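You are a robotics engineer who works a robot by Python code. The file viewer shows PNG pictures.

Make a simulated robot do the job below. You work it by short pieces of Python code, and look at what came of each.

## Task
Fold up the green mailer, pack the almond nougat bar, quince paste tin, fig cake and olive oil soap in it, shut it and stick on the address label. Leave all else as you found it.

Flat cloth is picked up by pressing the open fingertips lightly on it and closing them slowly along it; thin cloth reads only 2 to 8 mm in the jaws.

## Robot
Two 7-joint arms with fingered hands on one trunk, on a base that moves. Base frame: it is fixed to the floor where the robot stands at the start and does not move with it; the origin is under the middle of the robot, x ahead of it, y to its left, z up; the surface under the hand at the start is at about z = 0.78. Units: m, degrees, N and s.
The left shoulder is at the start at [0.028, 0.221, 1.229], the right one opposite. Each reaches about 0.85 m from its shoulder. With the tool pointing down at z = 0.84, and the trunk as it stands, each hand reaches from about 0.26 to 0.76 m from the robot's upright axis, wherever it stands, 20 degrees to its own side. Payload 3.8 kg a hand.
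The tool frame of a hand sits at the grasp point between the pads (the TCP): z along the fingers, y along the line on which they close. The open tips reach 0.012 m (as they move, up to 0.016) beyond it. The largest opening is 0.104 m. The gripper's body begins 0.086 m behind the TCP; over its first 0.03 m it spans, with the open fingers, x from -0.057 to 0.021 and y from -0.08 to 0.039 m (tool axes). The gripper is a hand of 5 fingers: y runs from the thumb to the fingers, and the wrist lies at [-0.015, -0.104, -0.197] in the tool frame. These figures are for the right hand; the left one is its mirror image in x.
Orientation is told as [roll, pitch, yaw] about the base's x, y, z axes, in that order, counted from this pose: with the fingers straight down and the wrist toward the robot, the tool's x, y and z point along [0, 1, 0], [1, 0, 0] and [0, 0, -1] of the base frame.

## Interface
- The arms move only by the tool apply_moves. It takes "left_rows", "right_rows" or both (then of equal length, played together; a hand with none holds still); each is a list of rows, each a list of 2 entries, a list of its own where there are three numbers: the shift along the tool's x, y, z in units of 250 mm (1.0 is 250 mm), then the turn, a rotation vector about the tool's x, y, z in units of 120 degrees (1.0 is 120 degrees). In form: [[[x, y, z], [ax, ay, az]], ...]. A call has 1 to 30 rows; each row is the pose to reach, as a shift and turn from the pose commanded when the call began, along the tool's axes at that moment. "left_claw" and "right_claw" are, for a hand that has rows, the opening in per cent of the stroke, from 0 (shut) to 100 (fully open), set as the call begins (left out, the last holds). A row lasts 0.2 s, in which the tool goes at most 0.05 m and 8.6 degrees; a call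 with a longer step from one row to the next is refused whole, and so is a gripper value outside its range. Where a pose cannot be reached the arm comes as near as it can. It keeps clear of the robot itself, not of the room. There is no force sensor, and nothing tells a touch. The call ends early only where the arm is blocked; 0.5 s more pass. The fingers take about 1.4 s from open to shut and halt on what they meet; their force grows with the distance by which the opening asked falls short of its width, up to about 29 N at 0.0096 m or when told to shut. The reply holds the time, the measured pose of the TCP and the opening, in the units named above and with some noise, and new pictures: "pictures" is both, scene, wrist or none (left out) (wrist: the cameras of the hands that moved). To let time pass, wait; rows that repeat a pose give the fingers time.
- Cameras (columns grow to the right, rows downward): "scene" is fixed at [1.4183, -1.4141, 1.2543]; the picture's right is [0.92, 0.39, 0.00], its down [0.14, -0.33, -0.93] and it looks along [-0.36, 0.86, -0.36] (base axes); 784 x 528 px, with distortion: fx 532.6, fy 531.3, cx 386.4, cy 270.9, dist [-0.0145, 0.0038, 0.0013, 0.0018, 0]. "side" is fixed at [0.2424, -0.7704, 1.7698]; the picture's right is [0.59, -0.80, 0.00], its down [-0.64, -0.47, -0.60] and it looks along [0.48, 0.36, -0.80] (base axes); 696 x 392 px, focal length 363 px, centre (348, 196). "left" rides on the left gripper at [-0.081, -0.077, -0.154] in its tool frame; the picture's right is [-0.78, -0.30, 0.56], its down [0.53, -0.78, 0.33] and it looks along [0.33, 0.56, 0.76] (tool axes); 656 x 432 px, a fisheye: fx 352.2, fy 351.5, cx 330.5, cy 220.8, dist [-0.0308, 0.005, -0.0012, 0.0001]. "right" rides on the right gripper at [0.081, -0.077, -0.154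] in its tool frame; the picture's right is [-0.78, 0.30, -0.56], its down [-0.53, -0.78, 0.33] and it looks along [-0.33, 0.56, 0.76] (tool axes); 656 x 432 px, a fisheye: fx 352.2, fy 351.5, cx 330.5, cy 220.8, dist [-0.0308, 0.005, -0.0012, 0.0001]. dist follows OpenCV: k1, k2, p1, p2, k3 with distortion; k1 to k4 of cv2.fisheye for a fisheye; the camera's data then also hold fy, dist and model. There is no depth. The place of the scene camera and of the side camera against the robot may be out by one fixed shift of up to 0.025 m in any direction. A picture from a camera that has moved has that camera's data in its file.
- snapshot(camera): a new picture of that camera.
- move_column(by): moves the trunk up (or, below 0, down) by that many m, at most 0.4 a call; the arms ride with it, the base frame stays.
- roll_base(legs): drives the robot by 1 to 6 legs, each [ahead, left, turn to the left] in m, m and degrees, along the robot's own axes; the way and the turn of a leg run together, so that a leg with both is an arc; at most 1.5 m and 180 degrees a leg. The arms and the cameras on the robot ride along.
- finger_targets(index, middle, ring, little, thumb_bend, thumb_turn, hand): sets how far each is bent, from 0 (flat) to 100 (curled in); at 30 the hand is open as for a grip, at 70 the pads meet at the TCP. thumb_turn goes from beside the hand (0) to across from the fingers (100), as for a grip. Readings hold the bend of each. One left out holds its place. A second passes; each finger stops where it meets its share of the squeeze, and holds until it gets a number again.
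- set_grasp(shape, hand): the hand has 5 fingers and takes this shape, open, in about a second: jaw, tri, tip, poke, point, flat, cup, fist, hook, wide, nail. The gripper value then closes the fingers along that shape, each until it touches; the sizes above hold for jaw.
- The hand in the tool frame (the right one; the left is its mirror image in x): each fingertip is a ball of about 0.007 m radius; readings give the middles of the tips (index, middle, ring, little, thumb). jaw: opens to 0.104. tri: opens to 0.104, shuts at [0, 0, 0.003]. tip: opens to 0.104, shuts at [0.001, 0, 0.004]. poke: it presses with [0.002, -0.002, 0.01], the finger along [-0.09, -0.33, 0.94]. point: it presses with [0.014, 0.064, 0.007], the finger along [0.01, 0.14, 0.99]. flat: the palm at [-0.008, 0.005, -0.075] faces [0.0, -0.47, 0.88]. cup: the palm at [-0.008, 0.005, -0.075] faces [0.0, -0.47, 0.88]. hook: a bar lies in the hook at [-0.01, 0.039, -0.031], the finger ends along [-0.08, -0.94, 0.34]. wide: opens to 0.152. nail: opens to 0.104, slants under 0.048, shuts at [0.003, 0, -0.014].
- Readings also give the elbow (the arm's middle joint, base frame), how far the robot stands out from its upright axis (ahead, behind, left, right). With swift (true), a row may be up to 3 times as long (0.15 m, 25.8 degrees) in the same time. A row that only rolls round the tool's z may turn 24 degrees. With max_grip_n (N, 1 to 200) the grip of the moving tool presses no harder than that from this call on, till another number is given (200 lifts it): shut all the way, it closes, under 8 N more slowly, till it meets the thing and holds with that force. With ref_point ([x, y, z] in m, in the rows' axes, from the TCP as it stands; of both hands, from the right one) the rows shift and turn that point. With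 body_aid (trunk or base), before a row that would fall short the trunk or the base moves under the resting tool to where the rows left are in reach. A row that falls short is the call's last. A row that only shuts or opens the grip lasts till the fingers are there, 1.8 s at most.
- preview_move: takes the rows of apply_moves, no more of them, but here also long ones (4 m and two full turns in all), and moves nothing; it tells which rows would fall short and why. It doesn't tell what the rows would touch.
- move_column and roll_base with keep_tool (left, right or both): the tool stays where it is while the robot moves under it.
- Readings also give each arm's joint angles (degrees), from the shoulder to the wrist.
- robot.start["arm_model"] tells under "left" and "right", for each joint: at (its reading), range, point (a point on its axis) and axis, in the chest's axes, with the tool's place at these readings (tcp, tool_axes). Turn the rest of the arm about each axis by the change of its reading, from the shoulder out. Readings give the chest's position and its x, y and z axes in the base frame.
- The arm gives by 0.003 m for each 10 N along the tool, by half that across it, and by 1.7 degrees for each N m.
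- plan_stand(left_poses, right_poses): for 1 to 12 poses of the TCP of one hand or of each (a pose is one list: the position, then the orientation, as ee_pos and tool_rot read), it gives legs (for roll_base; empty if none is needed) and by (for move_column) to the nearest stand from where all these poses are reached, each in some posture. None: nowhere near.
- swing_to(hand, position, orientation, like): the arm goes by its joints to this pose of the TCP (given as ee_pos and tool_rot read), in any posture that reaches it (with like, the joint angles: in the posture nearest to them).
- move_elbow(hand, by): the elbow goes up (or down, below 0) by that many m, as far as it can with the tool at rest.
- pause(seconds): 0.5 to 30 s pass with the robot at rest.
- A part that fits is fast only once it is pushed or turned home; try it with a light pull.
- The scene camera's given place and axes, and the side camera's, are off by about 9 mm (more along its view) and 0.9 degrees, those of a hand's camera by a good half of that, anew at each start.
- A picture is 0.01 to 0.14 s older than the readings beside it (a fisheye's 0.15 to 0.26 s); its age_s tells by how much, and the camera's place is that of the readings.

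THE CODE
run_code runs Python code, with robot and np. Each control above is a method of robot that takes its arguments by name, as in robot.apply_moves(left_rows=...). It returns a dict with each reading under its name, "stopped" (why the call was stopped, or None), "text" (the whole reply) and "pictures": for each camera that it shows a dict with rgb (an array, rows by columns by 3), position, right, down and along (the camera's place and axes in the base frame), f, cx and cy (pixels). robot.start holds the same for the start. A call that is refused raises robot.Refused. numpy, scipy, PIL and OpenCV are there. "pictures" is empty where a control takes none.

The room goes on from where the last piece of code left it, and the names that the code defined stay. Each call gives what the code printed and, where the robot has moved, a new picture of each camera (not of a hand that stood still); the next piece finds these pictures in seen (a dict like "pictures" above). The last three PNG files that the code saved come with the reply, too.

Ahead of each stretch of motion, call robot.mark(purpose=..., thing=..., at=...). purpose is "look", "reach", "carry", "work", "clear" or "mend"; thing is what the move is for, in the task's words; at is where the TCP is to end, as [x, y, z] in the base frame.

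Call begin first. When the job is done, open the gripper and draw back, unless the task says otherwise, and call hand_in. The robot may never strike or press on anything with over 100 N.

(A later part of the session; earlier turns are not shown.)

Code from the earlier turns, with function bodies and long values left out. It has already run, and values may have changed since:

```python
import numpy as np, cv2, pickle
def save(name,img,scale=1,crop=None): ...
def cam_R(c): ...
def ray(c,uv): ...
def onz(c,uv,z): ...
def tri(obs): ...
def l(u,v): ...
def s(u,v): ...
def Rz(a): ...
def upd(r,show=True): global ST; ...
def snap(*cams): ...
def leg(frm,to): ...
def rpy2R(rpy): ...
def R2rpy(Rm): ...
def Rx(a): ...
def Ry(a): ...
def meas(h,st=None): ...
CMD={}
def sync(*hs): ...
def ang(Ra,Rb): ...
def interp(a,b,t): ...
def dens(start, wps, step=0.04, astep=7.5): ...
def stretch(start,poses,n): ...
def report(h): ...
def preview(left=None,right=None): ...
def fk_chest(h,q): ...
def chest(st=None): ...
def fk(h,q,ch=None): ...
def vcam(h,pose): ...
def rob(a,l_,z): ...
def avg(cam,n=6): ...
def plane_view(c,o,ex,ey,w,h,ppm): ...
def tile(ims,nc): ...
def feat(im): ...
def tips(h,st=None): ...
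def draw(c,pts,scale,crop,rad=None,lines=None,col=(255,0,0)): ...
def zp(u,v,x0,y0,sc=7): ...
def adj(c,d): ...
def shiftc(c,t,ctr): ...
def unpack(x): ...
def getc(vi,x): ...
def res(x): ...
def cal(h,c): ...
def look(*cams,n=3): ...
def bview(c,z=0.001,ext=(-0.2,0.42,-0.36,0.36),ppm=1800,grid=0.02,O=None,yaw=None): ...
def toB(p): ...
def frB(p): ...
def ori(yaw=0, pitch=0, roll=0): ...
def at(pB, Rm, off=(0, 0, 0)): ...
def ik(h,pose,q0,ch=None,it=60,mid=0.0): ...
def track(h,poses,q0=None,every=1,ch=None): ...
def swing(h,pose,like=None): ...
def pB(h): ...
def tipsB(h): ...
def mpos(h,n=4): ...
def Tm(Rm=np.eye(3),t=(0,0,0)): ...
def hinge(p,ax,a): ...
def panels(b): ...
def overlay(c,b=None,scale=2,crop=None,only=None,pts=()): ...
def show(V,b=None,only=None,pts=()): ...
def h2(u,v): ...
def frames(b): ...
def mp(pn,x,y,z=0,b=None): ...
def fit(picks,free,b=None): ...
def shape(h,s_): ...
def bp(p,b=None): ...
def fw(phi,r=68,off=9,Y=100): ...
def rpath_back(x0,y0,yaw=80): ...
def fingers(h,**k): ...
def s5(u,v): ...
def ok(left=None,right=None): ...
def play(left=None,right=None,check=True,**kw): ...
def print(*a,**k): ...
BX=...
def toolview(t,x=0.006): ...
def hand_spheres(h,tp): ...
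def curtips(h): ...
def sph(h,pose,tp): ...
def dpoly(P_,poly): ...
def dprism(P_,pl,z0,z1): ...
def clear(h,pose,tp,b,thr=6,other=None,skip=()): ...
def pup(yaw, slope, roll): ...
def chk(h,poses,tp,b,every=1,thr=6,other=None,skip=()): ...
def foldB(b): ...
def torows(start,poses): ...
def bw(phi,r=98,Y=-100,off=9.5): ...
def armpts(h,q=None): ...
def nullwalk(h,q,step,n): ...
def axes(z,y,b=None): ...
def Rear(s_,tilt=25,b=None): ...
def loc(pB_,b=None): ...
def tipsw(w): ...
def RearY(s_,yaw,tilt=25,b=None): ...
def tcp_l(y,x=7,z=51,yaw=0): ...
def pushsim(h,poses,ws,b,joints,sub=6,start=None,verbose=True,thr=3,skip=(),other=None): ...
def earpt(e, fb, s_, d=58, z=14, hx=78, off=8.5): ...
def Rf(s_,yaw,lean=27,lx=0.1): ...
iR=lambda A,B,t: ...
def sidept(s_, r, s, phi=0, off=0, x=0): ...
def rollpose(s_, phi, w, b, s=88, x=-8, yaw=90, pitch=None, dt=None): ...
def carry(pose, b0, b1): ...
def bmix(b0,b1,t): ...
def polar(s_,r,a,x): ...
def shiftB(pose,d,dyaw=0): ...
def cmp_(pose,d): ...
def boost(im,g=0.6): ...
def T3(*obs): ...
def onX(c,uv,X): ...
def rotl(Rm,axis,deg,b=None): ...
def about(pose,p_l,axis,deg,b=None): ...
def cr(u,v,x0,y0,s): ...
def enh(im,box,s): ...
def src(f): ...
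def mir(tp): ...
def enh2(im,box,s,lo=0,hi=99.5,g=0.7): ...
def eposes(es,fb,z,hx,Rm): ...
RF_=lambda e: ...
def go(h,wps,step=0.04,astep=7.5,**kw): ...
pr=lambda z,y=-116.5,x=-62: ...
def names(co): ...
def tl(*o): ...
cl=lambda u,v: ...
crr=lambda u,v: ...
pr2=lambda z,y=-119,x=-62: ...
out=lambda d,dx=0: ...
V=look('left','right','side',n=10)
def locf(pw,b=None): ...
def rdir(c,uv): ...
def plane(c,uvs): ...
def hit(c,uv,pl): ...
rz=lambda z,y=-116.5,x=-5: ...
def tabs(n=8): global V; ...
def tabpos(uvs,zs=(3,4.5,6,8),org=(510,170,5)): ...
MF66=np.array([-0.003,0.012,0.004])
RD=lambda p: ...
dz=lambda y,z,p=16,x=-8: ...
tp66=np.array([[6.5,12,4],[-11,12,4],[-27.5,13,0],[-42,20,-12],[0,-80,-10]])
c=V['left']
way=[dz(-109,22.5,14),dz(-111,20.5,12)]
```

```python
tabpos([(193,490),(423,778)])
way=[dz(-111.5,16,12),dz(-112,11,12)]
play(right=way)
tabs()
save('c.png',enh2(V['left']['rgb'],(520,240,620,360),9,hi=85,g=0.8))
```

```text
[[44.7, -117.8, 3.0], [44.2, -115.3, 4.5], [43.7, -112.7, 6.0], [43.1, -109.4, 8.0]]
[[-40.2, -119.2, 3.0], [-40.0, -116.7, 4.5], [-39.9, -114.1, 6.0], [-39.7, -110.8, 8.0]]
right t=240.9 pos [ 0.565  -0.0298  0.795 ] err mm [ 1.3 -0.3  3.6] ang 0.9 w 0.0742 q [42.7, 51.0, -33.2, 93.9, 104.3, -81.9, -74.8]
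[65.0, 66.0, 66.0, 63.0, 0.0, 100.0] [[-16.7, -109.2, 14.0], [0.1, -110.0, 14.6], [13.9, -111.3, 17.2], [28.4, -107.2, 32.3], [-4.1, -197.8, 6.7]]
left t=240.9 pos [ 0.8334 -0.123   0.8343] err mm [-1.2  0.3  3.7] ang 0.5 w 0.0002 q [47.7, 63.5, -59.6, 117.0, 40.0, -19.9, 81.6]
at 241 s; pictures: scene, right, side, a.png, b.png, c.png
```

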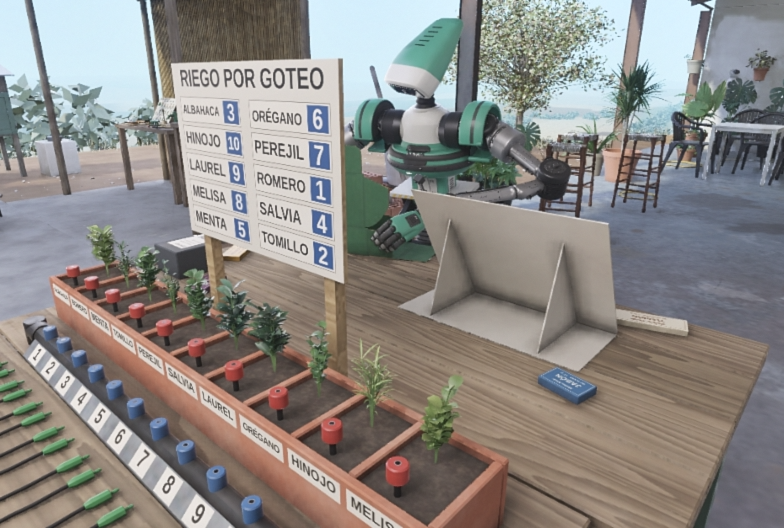

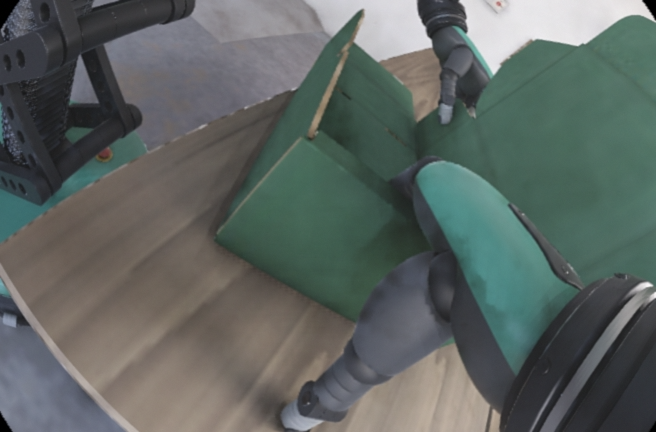

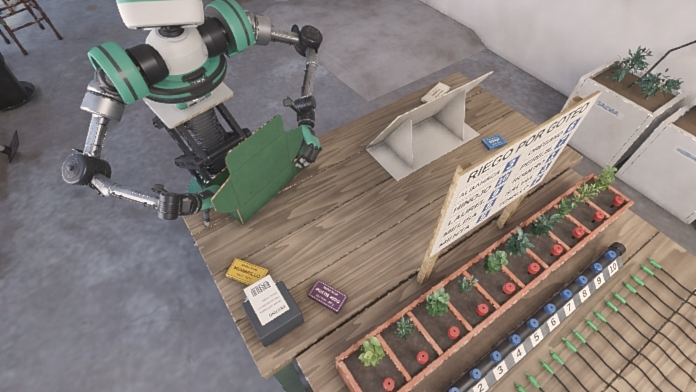

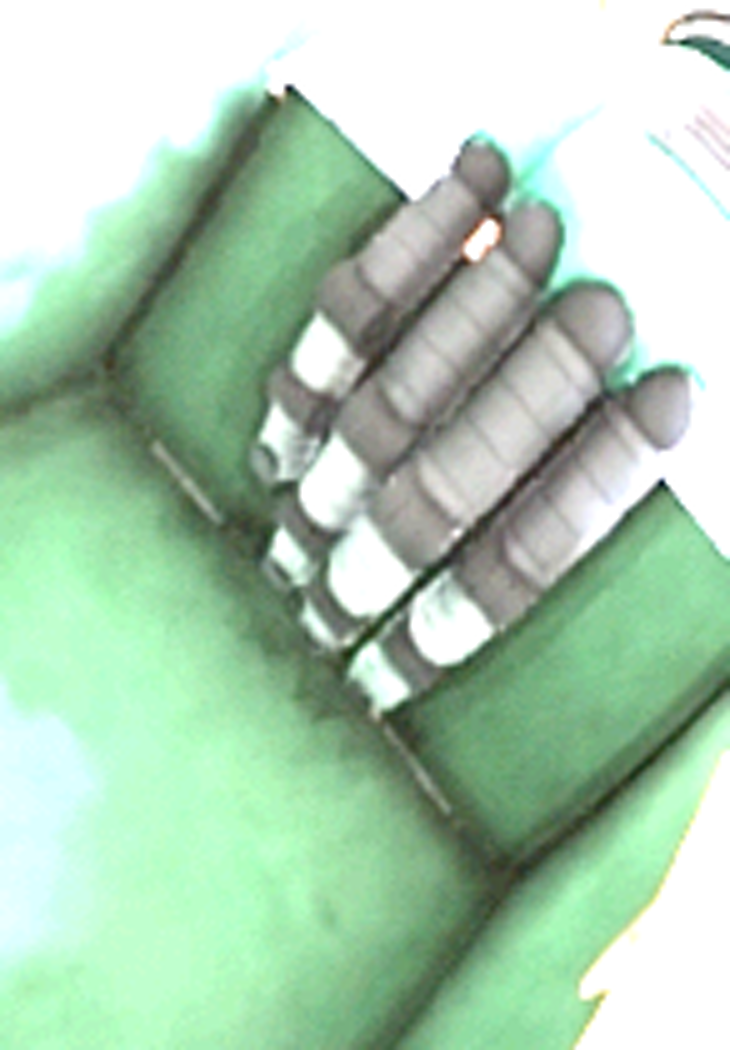

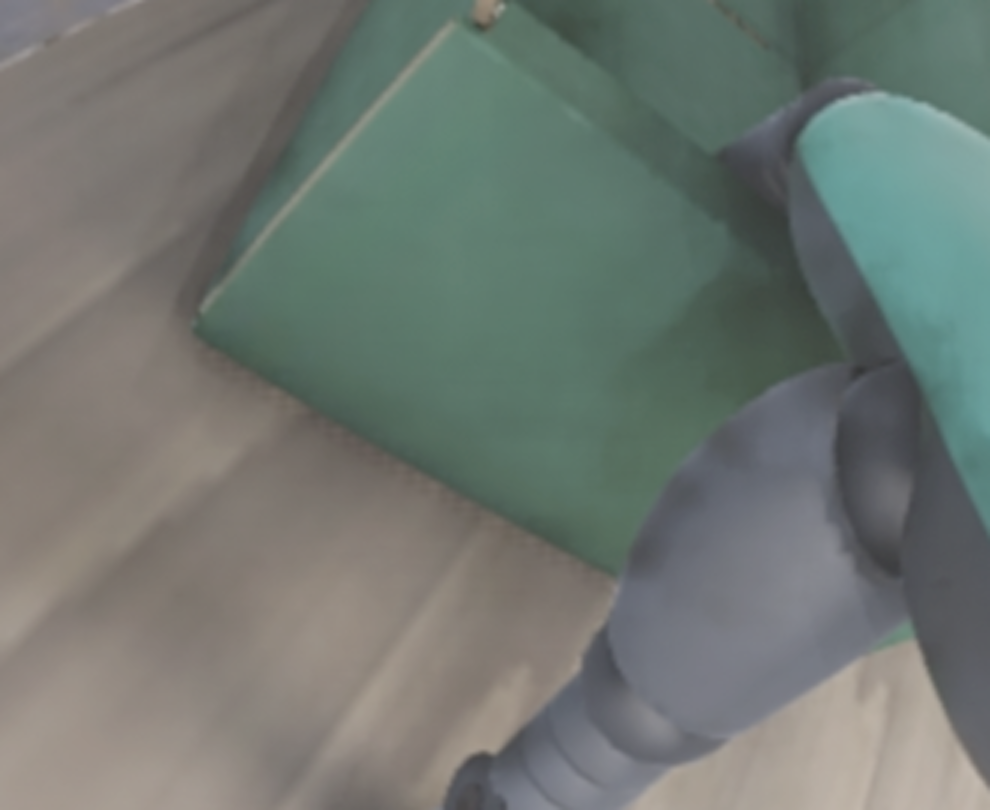

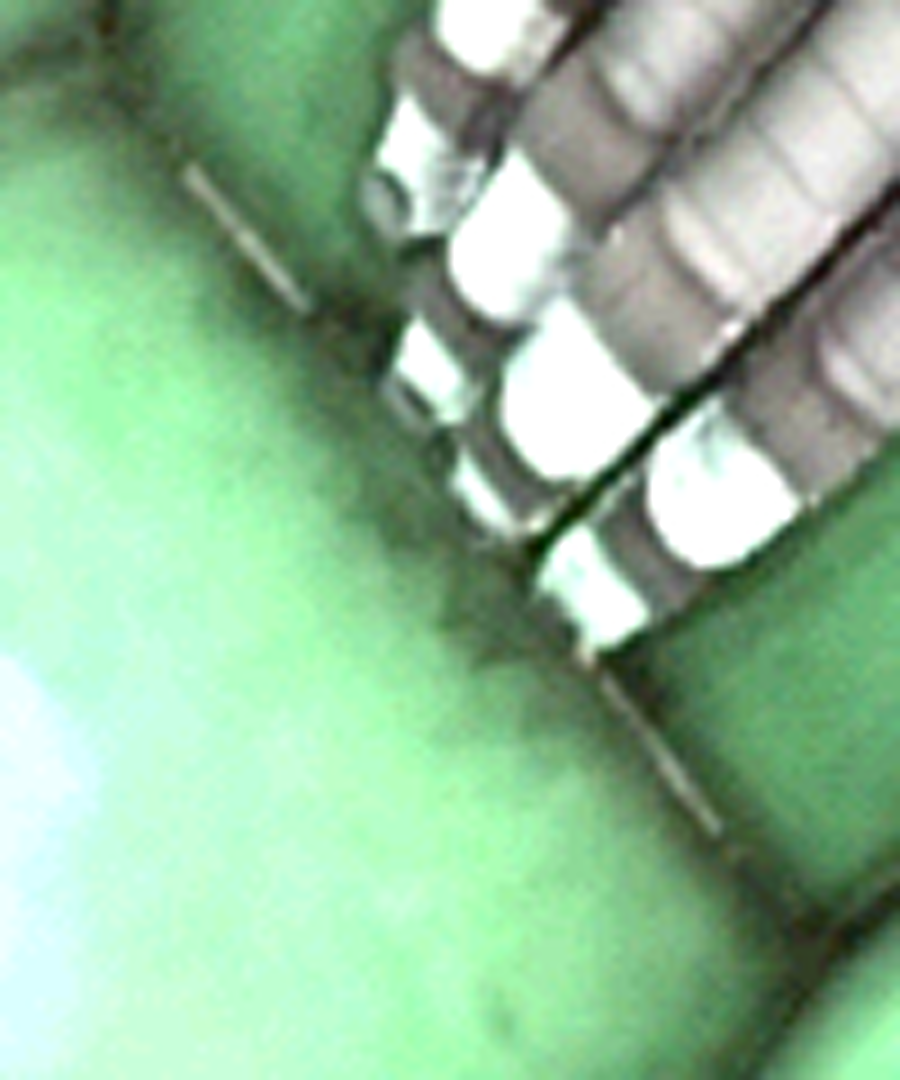

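```python
way=[dz(-108,12,11),dz(-103,15,10),dz(-94,19,10),dz(-84,24,10)]
robot.mark(purpose='clear',thing='green mailer: right inner panel',at=[float(v) for v in way[-1][0]])
play(right=way)
tabs(10)
save('c.png',enh2(V['left']['rgb'],(520,240,620,360),9,hi=85,g=0.8))
```

```text
right t=242.1 pos [ 0.5911 -0.0286  0.8055] err mm [-0.6  1.3  0.6] ang 0.4 w 0.0732 q [44.5, 49.5, -34.9, 97.8, 101.1, -81.3, -68.2]
[65.0, 66.0, 66.0, 62.0, 9.0, 100.0] [[-18.3, -83.2, 24.2], [-1.4, -84.1, 24.5], [15.5, -84.3, 28.6], [30.8, -79.6, 42.0], [-6.2, -171.4, 19.4]]
left t=242.1 pos [ 0.8336 -0.1234  0.834 ] err mm [-1.  -0.1  3.4] ang 0.5 w 0.0002 q [47.8, 63.7, -59.6, 117.0, 40.2, -19.8, 81.5]
at 242 s; pictures: scene, right, side, a.png, b.png, c.png
```

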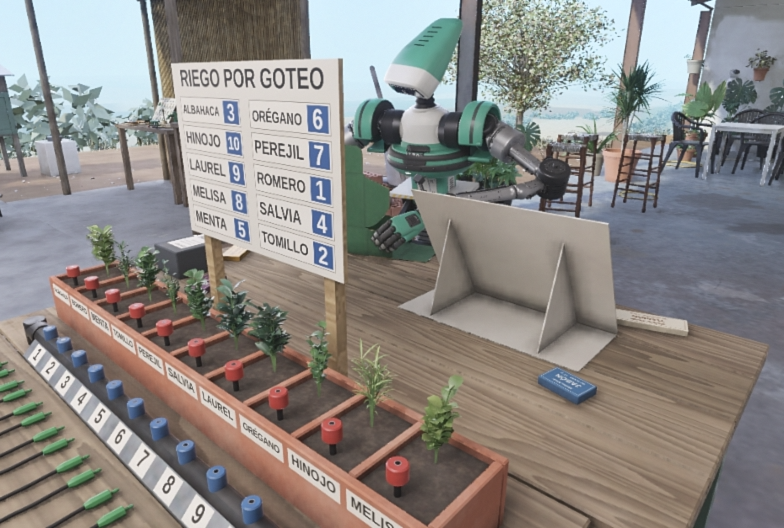

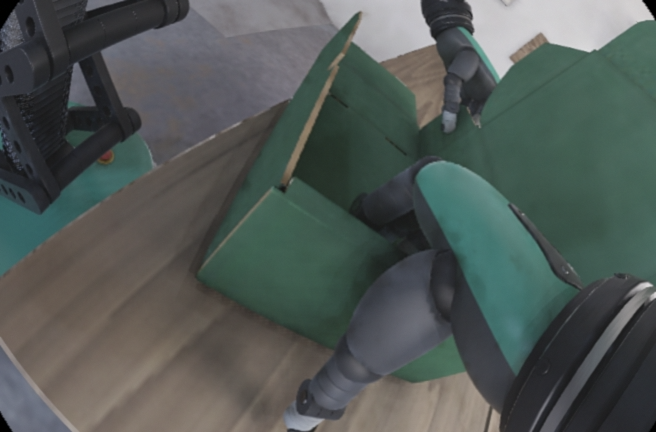

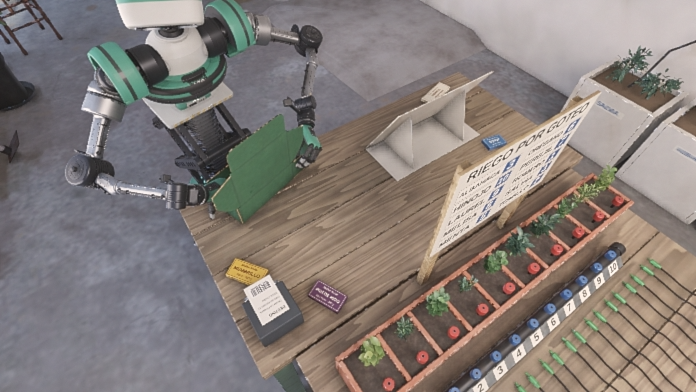

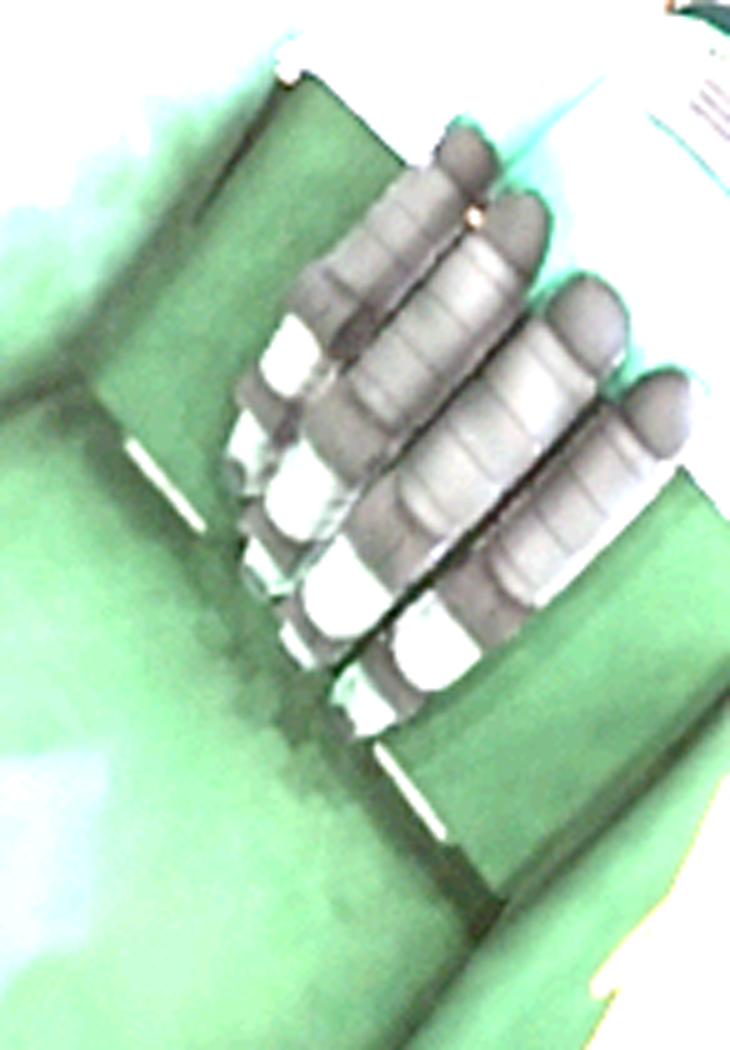

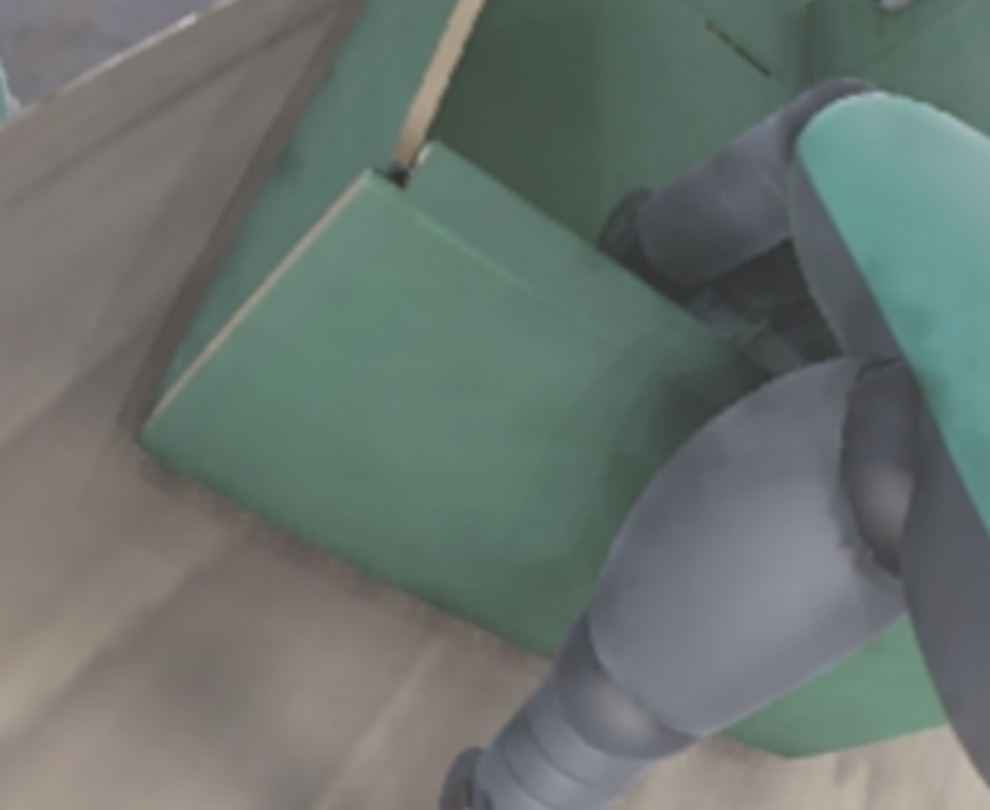

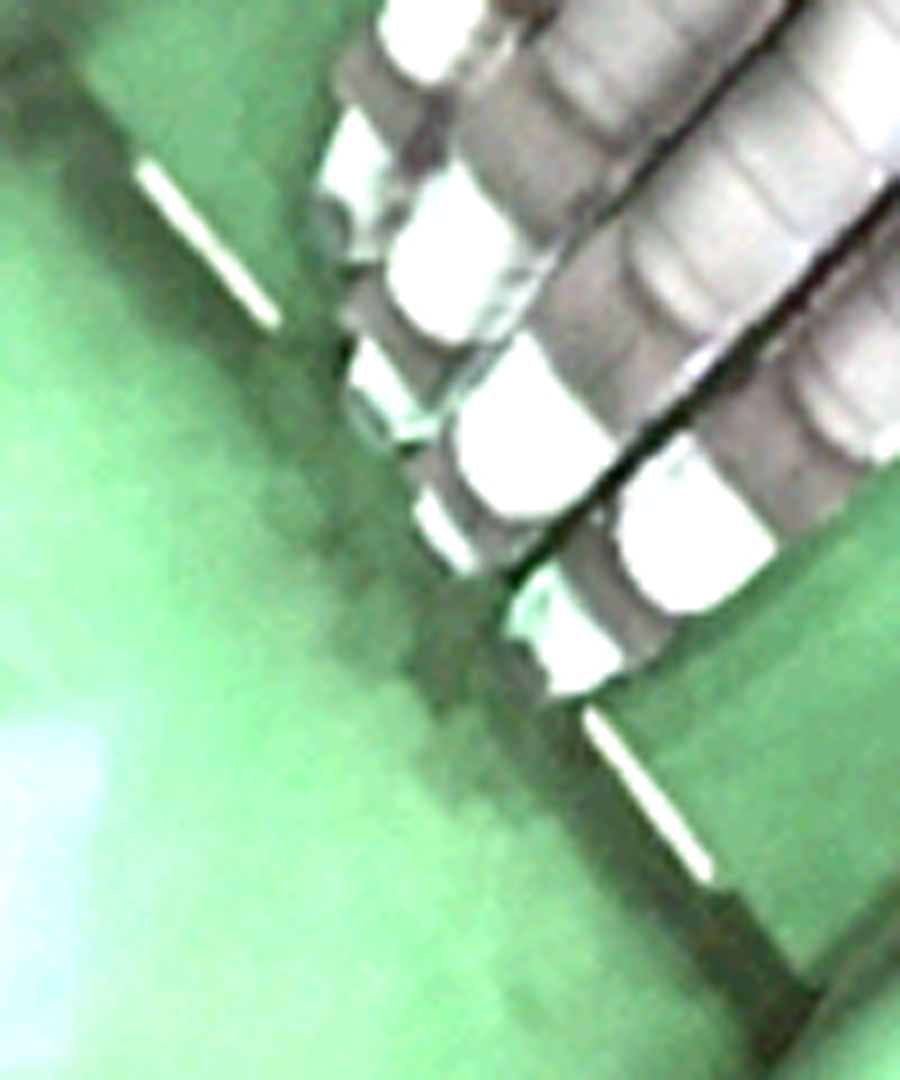

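```python
from scipy.optimize import minimize
ev=lambda a: np.array([-np.cos(np.radians(a)),np.sin(np.radians(a))])
def chain(q):
    H=np.array([-123,1.5]); A=H+85*ev(q[0]); B_=A+7*ev(q[0]+q[1]); C_=B_+81*ev(q[0]+q[1]+q[2]); return np.array([H,A,B_,C_])
def hand2d(tp,pitch,tip,off):
    nm,P_,r_=hand_spheres('right',tp)[:3] if False else (None,None,None)
print([type(x) for x in hand_spheres('right',tp66)])
o=hand_spheres('right',tp66)
for a in zip(*o):
    if any(str(x).startswith(('middle','thumb')) for x in a): print([np.round(x,1).tolist() if not isinstance(x,str) else x for x in a])
```

```text
[<class 'numpy.ndarray'>, <class 'numpy.ndarray'>, <class 'numpy.ndarray'>]
[np.str_('middle1'), [-11.0, 32.0, -80.0], 10.0]
[np.str_('middle1'), [-11.0, 33.0, -73.4], 9.9]
[np.str_('middle1'), [-11.0, 33.9, -66.7], 9.9]
[np.str_('middle1'), [-11.0, 34.9, -60.1], 9.8]
[np.str_('middle1'), [-11.0, 35.8, -53.4], 9.7]
[np.str_('middle1'), [-11.0, 36.8, -46.8], 9.6]
[np.str_('middle1'), [-11.0, 37.7, -40.1], 9.6]
[np.str_('middle1'), [-11.0, 38.7, -33.5], 9.5]
[np.str_('middle2'), [-11.0, 38.7, -33.5], 9.5]
[np.str_('middle2'), [-11.0, 35.1, -28.5], 9.2]
[np.str_('middle2'), [-11.0, 31.6, -23.5], 9.0]
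[np.str_('middle2'), [-11.0, 28.0, -18.5], 8.8]
[np.str_('middle2'), [-11.0, 24.4, -13.5], 8.5]
[np.str_('middle2'), [-11.0, 20.9, -8.5], 8.2]
[np.str_('middle2'), [-11.0, 17.3, -3.5], 8.0]
[np.str_('middleT'), [-11.0, 12.0, 4.0], 7.5]
[np.str_('thumb1'), [2.0, -28.0, -92.0], 15.0]
[np.str_('thumb1'), [1.9, -31.3, -86.5], 14.6]
[np.str_('thumb1'), [1.7, -34.6, -81.0], 14.1]
[np.str_('thumb1'), [1.6, -37.9, -75.6], 13.7]
[np.str_('thumb1'), [1.4, -41.2, -70.1], 13.3]
[np.str_('thumb1'), [1.3, -44.5, -64.6], 12.9]
[np.str_('thumb1'), [1.1, -47.8, -59.1], 12.4]
[np.str_('thumb1'), [1.0, -51.1, -53.6], 12.0]
[np.str_('thumb2'), [1.0, -51.1, -53.6], 10.5]
[np.str_('thumb2'), [0.9, -54.5, -48.6], 10.3]
[np.str_('thumb2'), [0.8, -57.8, -43.7], 10.1]
[np.str_('thumb2'), [0.7, -61.1, -38.7], 9.9]
[np.str_('thumb2'), [0.5, -64.4, -33.7], 9.7]
[np.str_('thumb2'), [0.4, -67.8, -28.7], 9.5]
[np.str_('thumb2'), [0.4, -67.8, -28.7], 9.0]
[np.str_('thumb2'), [0.3, -72.1, -22.1], 8.5]
[np.str_('thumb2'), [0.1, -76.3, -15.6], 8.0]
[np.str_('thumbT'), [0.0, -80.0, -10.0], 7.5]
at 242 s; pictures: none, as the robot has not moved
```

```python
def fing2d(tp,names=('middle','thumb')):
    nm,P_,r_=hand_spheres('right',tp); m=np.array([str(n).startswith(names) for n in nm]); return P_[m][:,1:],r_[m],nm[m]
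def place(f2,tipyz,pitch,off):
    cp,sp=np.cos(np.radians(pitch)),np.sin(np.radians(pitch)); d=f2-np.array(off)
    return np.c_[tipyz[0]+d[:,0]*cp+d[:,1]*sp, tipyz[1]+d[:,0]*sp-d[:,1]*cp]
KK=np.array([0.0044,0.0042,0.0042])*1000*180/np.pi/ (180/np.pi)  # Nmm/deg
def sim2(path,tp,off,q,q0,mu=1.0,dy=41,lim=((0,91),(-60,100),(-60,140)),sub=1.5,show_=4,ear=(-120,81.5),log=True,tpf=None):
    q=np.array(q,float); q0=np.array(q0,float); f2,r_,nm=fing2d(tp)
    path=np.array(path,float); P=[path[0]]; idx_=[0]
    for a,b_ in zip(path[:-1],path[1:]):
        n=max(1,int(np.ceil(max(np.hypot(*(b_-a)[:2]),abs(b_[2]-a[2]))/sub))); P+= [a+(b_-a)*t for t in np.arange(1,n+1)/n]; idx_.append(len(P)-1)
    rr=np.r_[r_,1.5]+1.5; mus=np.r_[np.full(len(r_),mu),0.6]; kc=15.
    def geo(q,Cc):
        ch=chain(q); A=ch[:-1][None]; D=(ch[1:]-ch[:-1])[None]; L2=(D**2).sum(2)
        t=((Cc[:,None]-A)*D).sum(2)/L2; tc=np.clip(t,0,1); d=np.linalg.norm(Cc[:,None]-A-tc[...,None]*D,axis=2)
        return rr[:,None]-d,t*np.sqrt(L2),ch
    Cp=np.vstack([place(f2,P[0][:2],P[0][2],off),ear]); N=np.zeros((len(rr),3)); Nt=np.zeros(4); out=[]
    for i,p in enumerate(P):
        Cc=np.vstack([place(f2,p[:2],p[2],off),ear]); _,sp_,chp=geo(q,Cp)
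        def E(x):
            dl=np.abs(x-q0); W=(KK*np.where(dl<dy,dl**2/2,dy*(dl-dy/2))).sum()*np.pi/180
            pen,s_,ch=geo(x,Cc); pen=np.maximum(pen,0)
            tab=np.maximum(1.5-ch[1:3,1],0)
            l=np.array(lim); W+=50*(np.maximum(l[:,0]-x,0)**2+np.maximum(x-l[:,1],0)**2).sum()*np.pi/180*20
            return W+kc/2*(pen**2).sum()+kc/2*(tab**2).sum()+(mus[:,None]*N*np.sqrt((s_-sp_)**2+0.01)).sum()
        for it in range(3):
            q1=minimize(E,q,method='BFGS',options=dict(gtol=1e-4)).x
            N=0.5*N+0.5*kc*np.maximum(geo(q1,Cc)[0],0)
        q=q1; q0=np.clip(q0,q-dy,q+dy); Cp=Cc
        if i in idx_:
            pen,s_,ch=geo(q,Cc); k=np.argwhere(pen>0.005)
            out.append((q.copy(),q0.copy()))
            if log: print(np.round(p).astype(int),'q',np.round(q).astype(int),'set',np.round(q0).astype(int),'foot',np.round(ch[3]).astype(int),[(str(nm[a])[-3:] if a<len(nm) else 'ear','wri'[b_],int(s_[a,b_]),round(kc*pen[a,b_],1)) for a,b_ in k])
    return out
print('stroke 1')
s1=[(-105,92,5),(-110,90,5),(-120,93,5),(-130,93,5),(-140,91,5),(-150,88,5),(-160,84,5),(-160,100,5)]
o=sim2(s1,tp66,(12,4),(89,55,88),(49,52,86))
print('stroke 2')
s2=[(-70,80,0),(-85,74,0),(-100,76,0),(-104,88,0),(-112,102,0),(-130,108,0),(-155,105,3),(-180,95,6),(-205,82,9),(-230,66,12),(-252,46,15),(-268,26,17),(-278,11,18),(-290,10,18)]
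o=sim2(s2,tp66,(12,4),o[-1][0],o[-1][1])
```

```text
stroke 1
[-105   92    5] q [86 59 89] set [49 52 86] foot [-75  25] [('ear', 'i', 8, np.float64(0.4))]
[-110   90    5] q [70 42 76] set [49 52 86] foot [-69  76] [('leT', 'i', 38, np.float64(14.5)), ('ear', 'i', 30, np.float64(17.0))]
[-120   93    5] q [64 42 75] set [49 52 86] foot [-77  84] [('leT', 'i', 38, np.float64(3.4)), ('ear', 'i', 38, np.float64(4.1))]
[-130   93    5] q [57 42 75] set [49 52 86] foot [-87  88] [('ear', 'i', 47, np.float64(0.9))]
[-140   91    5] q [55 42 76] set [49 52 86] foot [-91  88] [('ear', 'i', 51, np.float64(0.8))]
[-150   88    5] q [50 43 76] set [49 52 86] foot [-98  89] [('leT', 'i', 29, np.float64(0.2)), ('ear', 'i', 57, np.float64(0.7))]
[-160   84    5] q [46 43 77] set [49 52 86] foot [-104   88] [('leT', 'i', 25, np.float64(0.3)), ('ear', 'i', 63, np.float64(0.6))]
[-160  100    5] q [46 43 77] set [49 52 86] foot [-104   88] [('ear', 'i', 63, np.float64(0.6))]
stroke 2
[-70  80   0] q [46 43 77] set [49 52 86] foot [-104   88] [('ear', 'i', 63, np.float64(0.6))]
[-85  74   0] q [46 43 77] set [49 52 86] foot [-104   89] [('ear', 'i', 63, np.float64(0.6))]
[-100   76    0] q [46 43 77] set [49 52 86] foot [-104   89] [('ear', 'i', 63, np.float64(0.6))]
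[-104   88    0] q [44 41 75] set [49 52 86] foot [-109   96] [('leT', 'i', 82, np.float64(0.6))]
[-112  102    0] q [42 36 70] set [49 52 86] foot [-119  108] [('leT', 'i', 83, np.float64(0.8))]
[-130  108    0] q [34 34 68] set [49 52 86] foot [-138  112] [('leT', 'i', 84, np.float64(0.9))]
[-155  105    3] q [21 32 68] set [49 52 86] foot [-164  107] [('leT', 'i', 83, np.float64(1.0))]
[-180   95    6] q [10 30 67] set [49 52 86] foot [-188   98] [('leT', 'i', 80, np.float64(1.1))]
[-205   82    9] q [ 0 27 63] set [41 52 86] foot [-214   86] [('leT', 'i', 76, np.float64(1.4))]
[-230   66   12] q [ 0 15 54] set [41 52 86] foot [-244   79] [('leT', 'i', 64, np.float64(2.4))]
[-252   46   15] q [ 0 -3 45] set [41 38 86] foot [-275   55] [('leT', 'i', 57, np.float64(3.3))]
[-268   26   17] q [  1 -12  28] set [41 28 69] foot [-293   24] [('leT', 'i', 57, np.float64(2.6))]
[-278   11   18] q [  1 -13  13] set [41 28 54] foot [-296    2] [('leT', 'i', 63, np.float64(2.4))]
[-290   10   18] q [  1 -13  12] set [41 28 53] foot [-296    1] [('leT', 'i', 75, np.float64(2.0))]
at 242 s; pictures: none, as the robot has not moved
```

```python
way=[dz(-80,40,8),dz(-86,62,6),dz(-99,80,5),dz(-107,87,5),dz(-113,92,5),dz(-122,94,5),dz(-134,93.5,5),dz(-146,90,5),dz(-144,103,5),dz(-120,112,4)]
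s2w=[dz(y,z,p) for y,z,p in s2]
print(preview(right=dens(CMD['right'],way+s2w)))
track('right',dens(CMD['right'],way+s2w),every=3)
```

```text
every row is in reach
right fingertips at the last pose, as now bent (base frame): [[0.399, -0.019, 0.789], [0.398, -0.036, 0.789], [0.397, -0.052, 0.793], [0.4, -0.069, 0.807], [0.313, -0.03, 0.772]]
0 [ 47  49 -35  99 100 -82 -65] err 0.0000 elbow [-326. -431.  172.] wrist [ -34. -289.  223.]
3 [ 52  52 -34 100 102 -88 -62] err 0.0002 elbow [-320. -441.  193.] wrist [ -32. -306.  277.]
6 [ 52  54 -32  98 104 -90 -65] err 0.0000 elbow [-325. -449.  200.] wrist [ -29. -333.  284.]
9 [ 55  53 -33 100 103 -91 -60] err 0.0000 elbow [-316. -445.  204.] wrist [ -31. -315.  305.]
12 [ 54  49 -38 103  96 -88 -57] err 0.0000 elbow [-309. -432.  190.] wrist [ -37. -267.  275.]
15 [ 56  52 -35 102  99 -91 -58] err 0.0000 elbow [-311. -441.  203.] wrist [ -33. -294.  303.]
18 [ 52  57 -30  93 107 -93 -71] err 0.0000 elbow [-334. -459.  210.] wrist [ -22. -382.  283.]
21 [ 48  56 -28  73 113 -98 -91] err 0.0001 elbow [-338. -456.  200.] wrist [ -10. -481.  210.]
24 [  51   52  -30   57  111 -103 -102] err 0.0000 elbow [-322. -443.  194.] wrist [  -4. -527.  165.]
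at 242 s; pictures: scene, side
```

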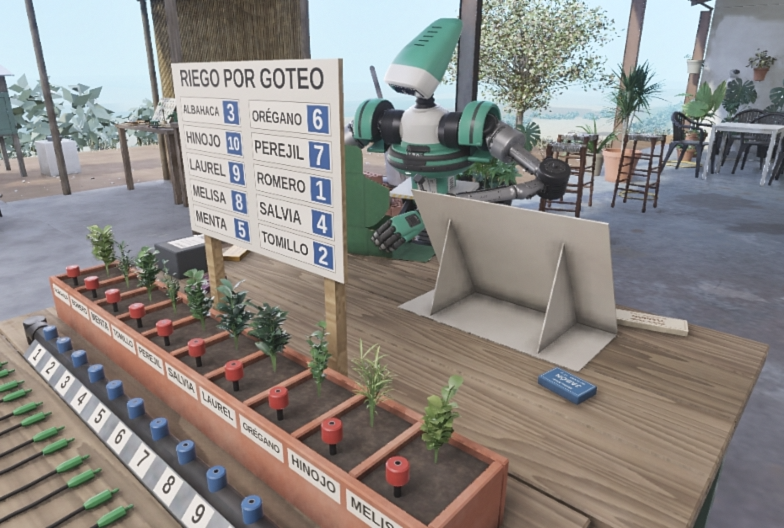

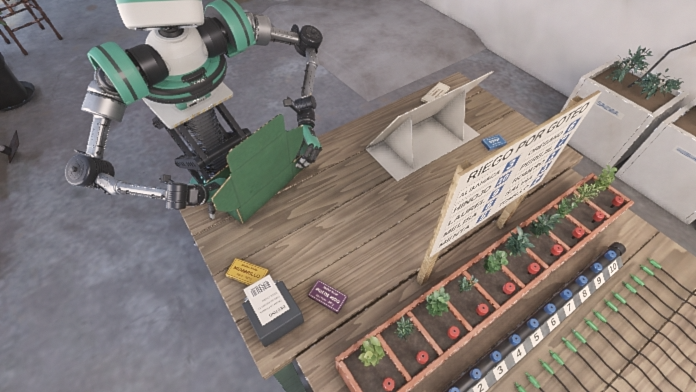

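```python
robot.mark(purpose='mend',thing='green mailer: right side flap',at=[float(v) for v in way[-1][0]])
go('right',way[:6]); 
if abs(np.linalg.norm(meas('right')[0]-CMD['right'][0]))<0.008: go('right',way[6:])
V=look('left','right','side',n=5)
save('a.png',boost(V['left']['rgb'],0.55),4,(450,130,656,400))
save('b.png',boost(V['right']['rgb'],0.7),2)
save('c.png',boost(V['side']['rgb'],0.7),5,(170,90,410,300))
```

```text
right t=243.8 pos [ 0.5538 -0.0278  0.8771] err mm [-0.1  1.5  1.2] ang 0.1 w 0.0737 q [52.4, 53.7, -32.9, 99.7, 103.6, -89.4, -62.8]
right t=245.1 pos [ 0.5552 -0.0269  0.8939] err mm [-0.8  2.5 -0.3] ang 0.1 w 0.0729 q [54.4, 53.3, -32.5, 100.5, 103.5, -91.3, -60.4]
at 245 s; pictures: scene, right, side, a.png, b.png, c.png
```

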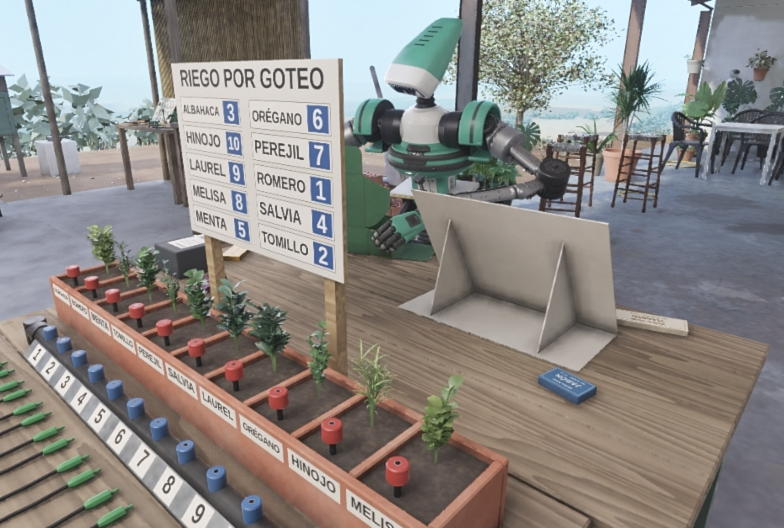

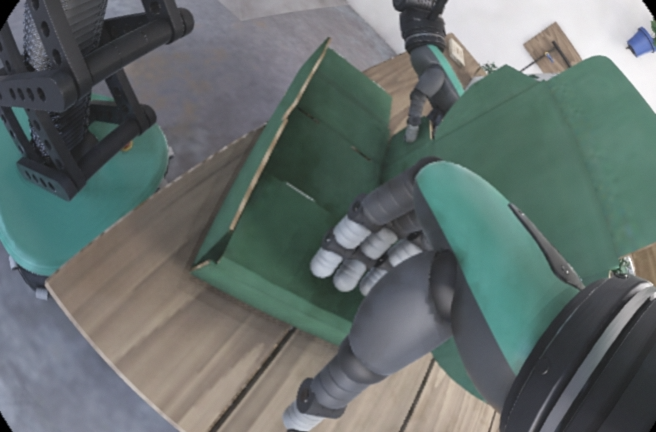

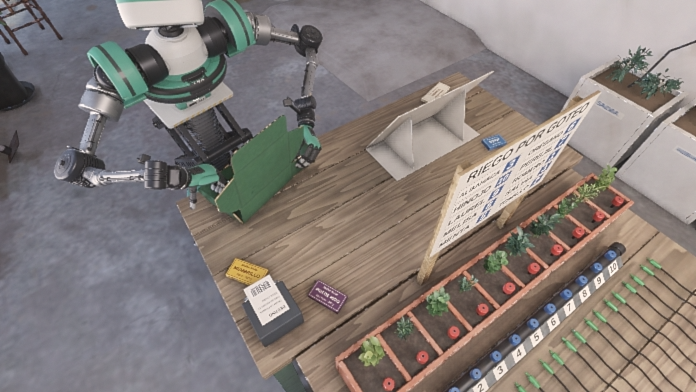

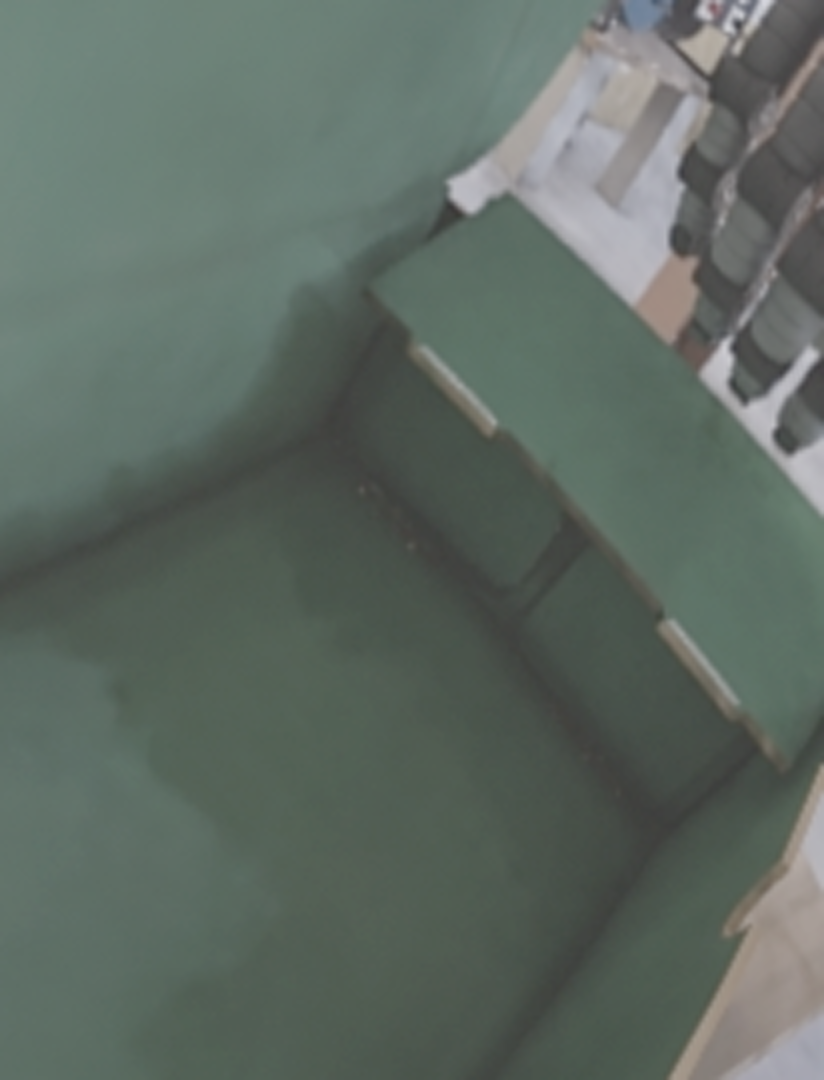

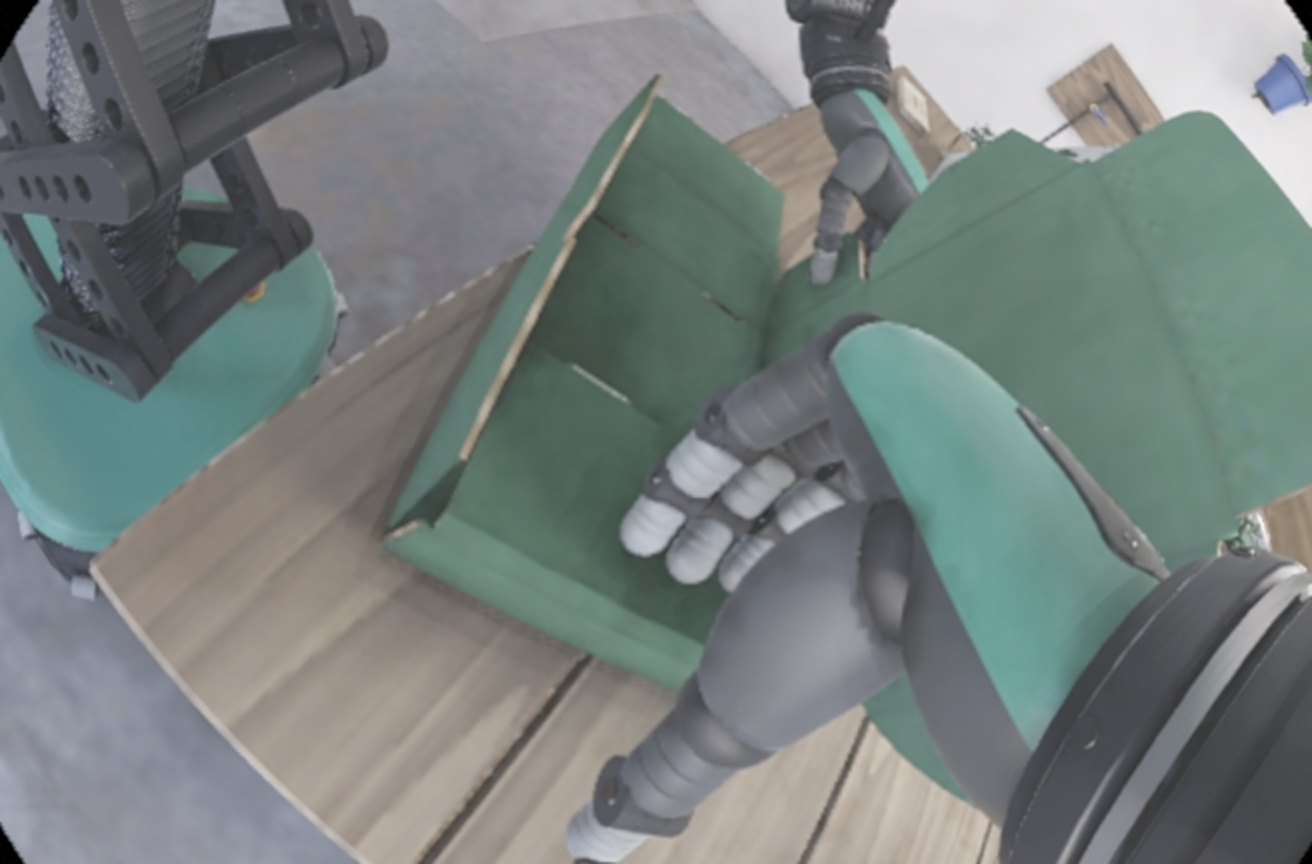

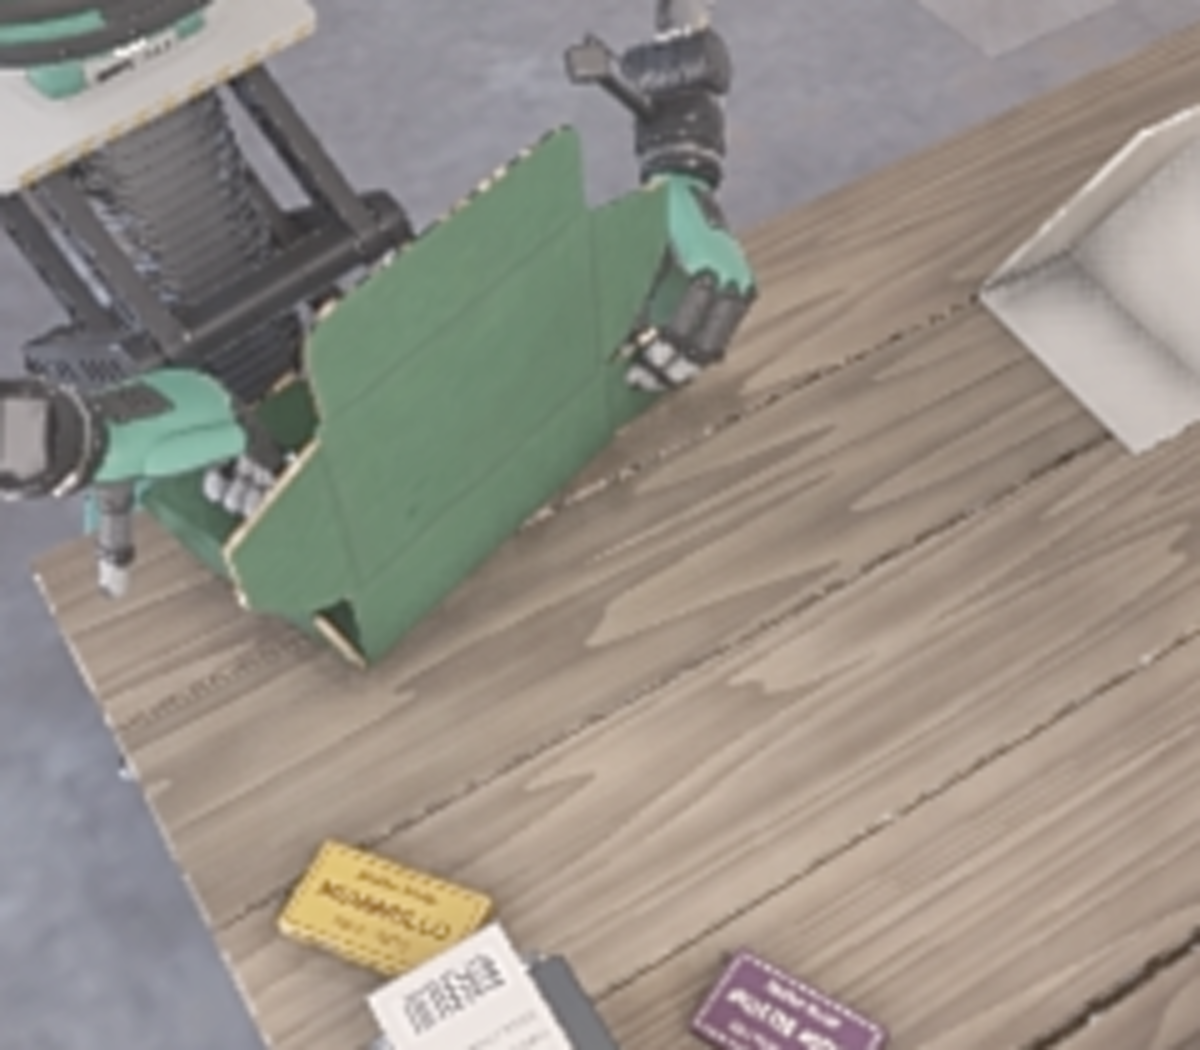

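```python
c4=lambda u,v: cr(u,v,450,130,4)
print('tab end a',tl((V['left'],c4(740,703)),(V['right'],h2(572,365))))
print('tab end b',tl((V['left'],c4(670,620)),(V['right'],h2(629,401))))
print('foot corner',tl((V['left'],c4(790,762)),(V['right'],h2(533,345))))
plR=plane(V['right'],[h2(443,513),h2(700,645)])
for uv in [(510,197),(700,375),(820,510)]: print(np.round(loc(toB(hit(V['left'],c4(*uv),plR))*1000),1))
save('a.png',enh2(V['right']['rgb'],(185,215,275,287),12))
picks=[(V['right'],h2(384,546),'sR',(-80,-123)),(V['right'],h2(420,524),'sR',(-80,-208)),(V['right'],h2(1012,130),'dL',(284,186)),(V['right'],h2(782,197),'iL',(74,296)),(V['right'],h2(617,229),'base',(-42.5,115.5)),(V['right'],h2(722,306),'base',(42.5,115.5)),(V['right'],h2(466,458),'F',(-163,-120)),
 (V['left'],c4(447,183),'lid',(162,-112)),(V['left'],c4(730,933),'F',(-163,10)),(V['side'],s5(368,665),'base',(79,-122)),(V['side'],s5(317,620),'sR',(80,-208)),(V['side'],s5(226,555),'dR',(284,-186)),(V['side'],s5(668,188),'dL',(284,186))]
b=fit(picks,['x','y','yaw','sR','F','Bk'],dict(BX))
```

```text
tab end a (array([-49.2, -60. ,  80.5]), ([0.0007, 0.0007],))
tab end b (array([-24.4, -58.1,  80.1]), ([0.0002, 0.0002],))
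foot corner (array([-66. , -62.9,  80.7]), ([0.0004, 0.0004],))
[  81.4 -133.7   94.3]
[  11.7 -138.1   96. ]
[ -36.1 -140.7   96.1]
{'x': -62.7, 'y': -64.9, 'yaw': 9.5, 'sR': 76.5, 'F': 92.8, 'Bk': 86.1} res [-2.4 -2.1 -0.2  0.1  0.4 -0.7  2.5 -0.2 -0.1  2.4  0.7  2.9  0.1  4.3 -6.4  5.4  0.5  0.9  2.3  0.3  1.9 -0.5  1.   0.3  0.1 -2.5]
at 245 s; pictures: a.png
```

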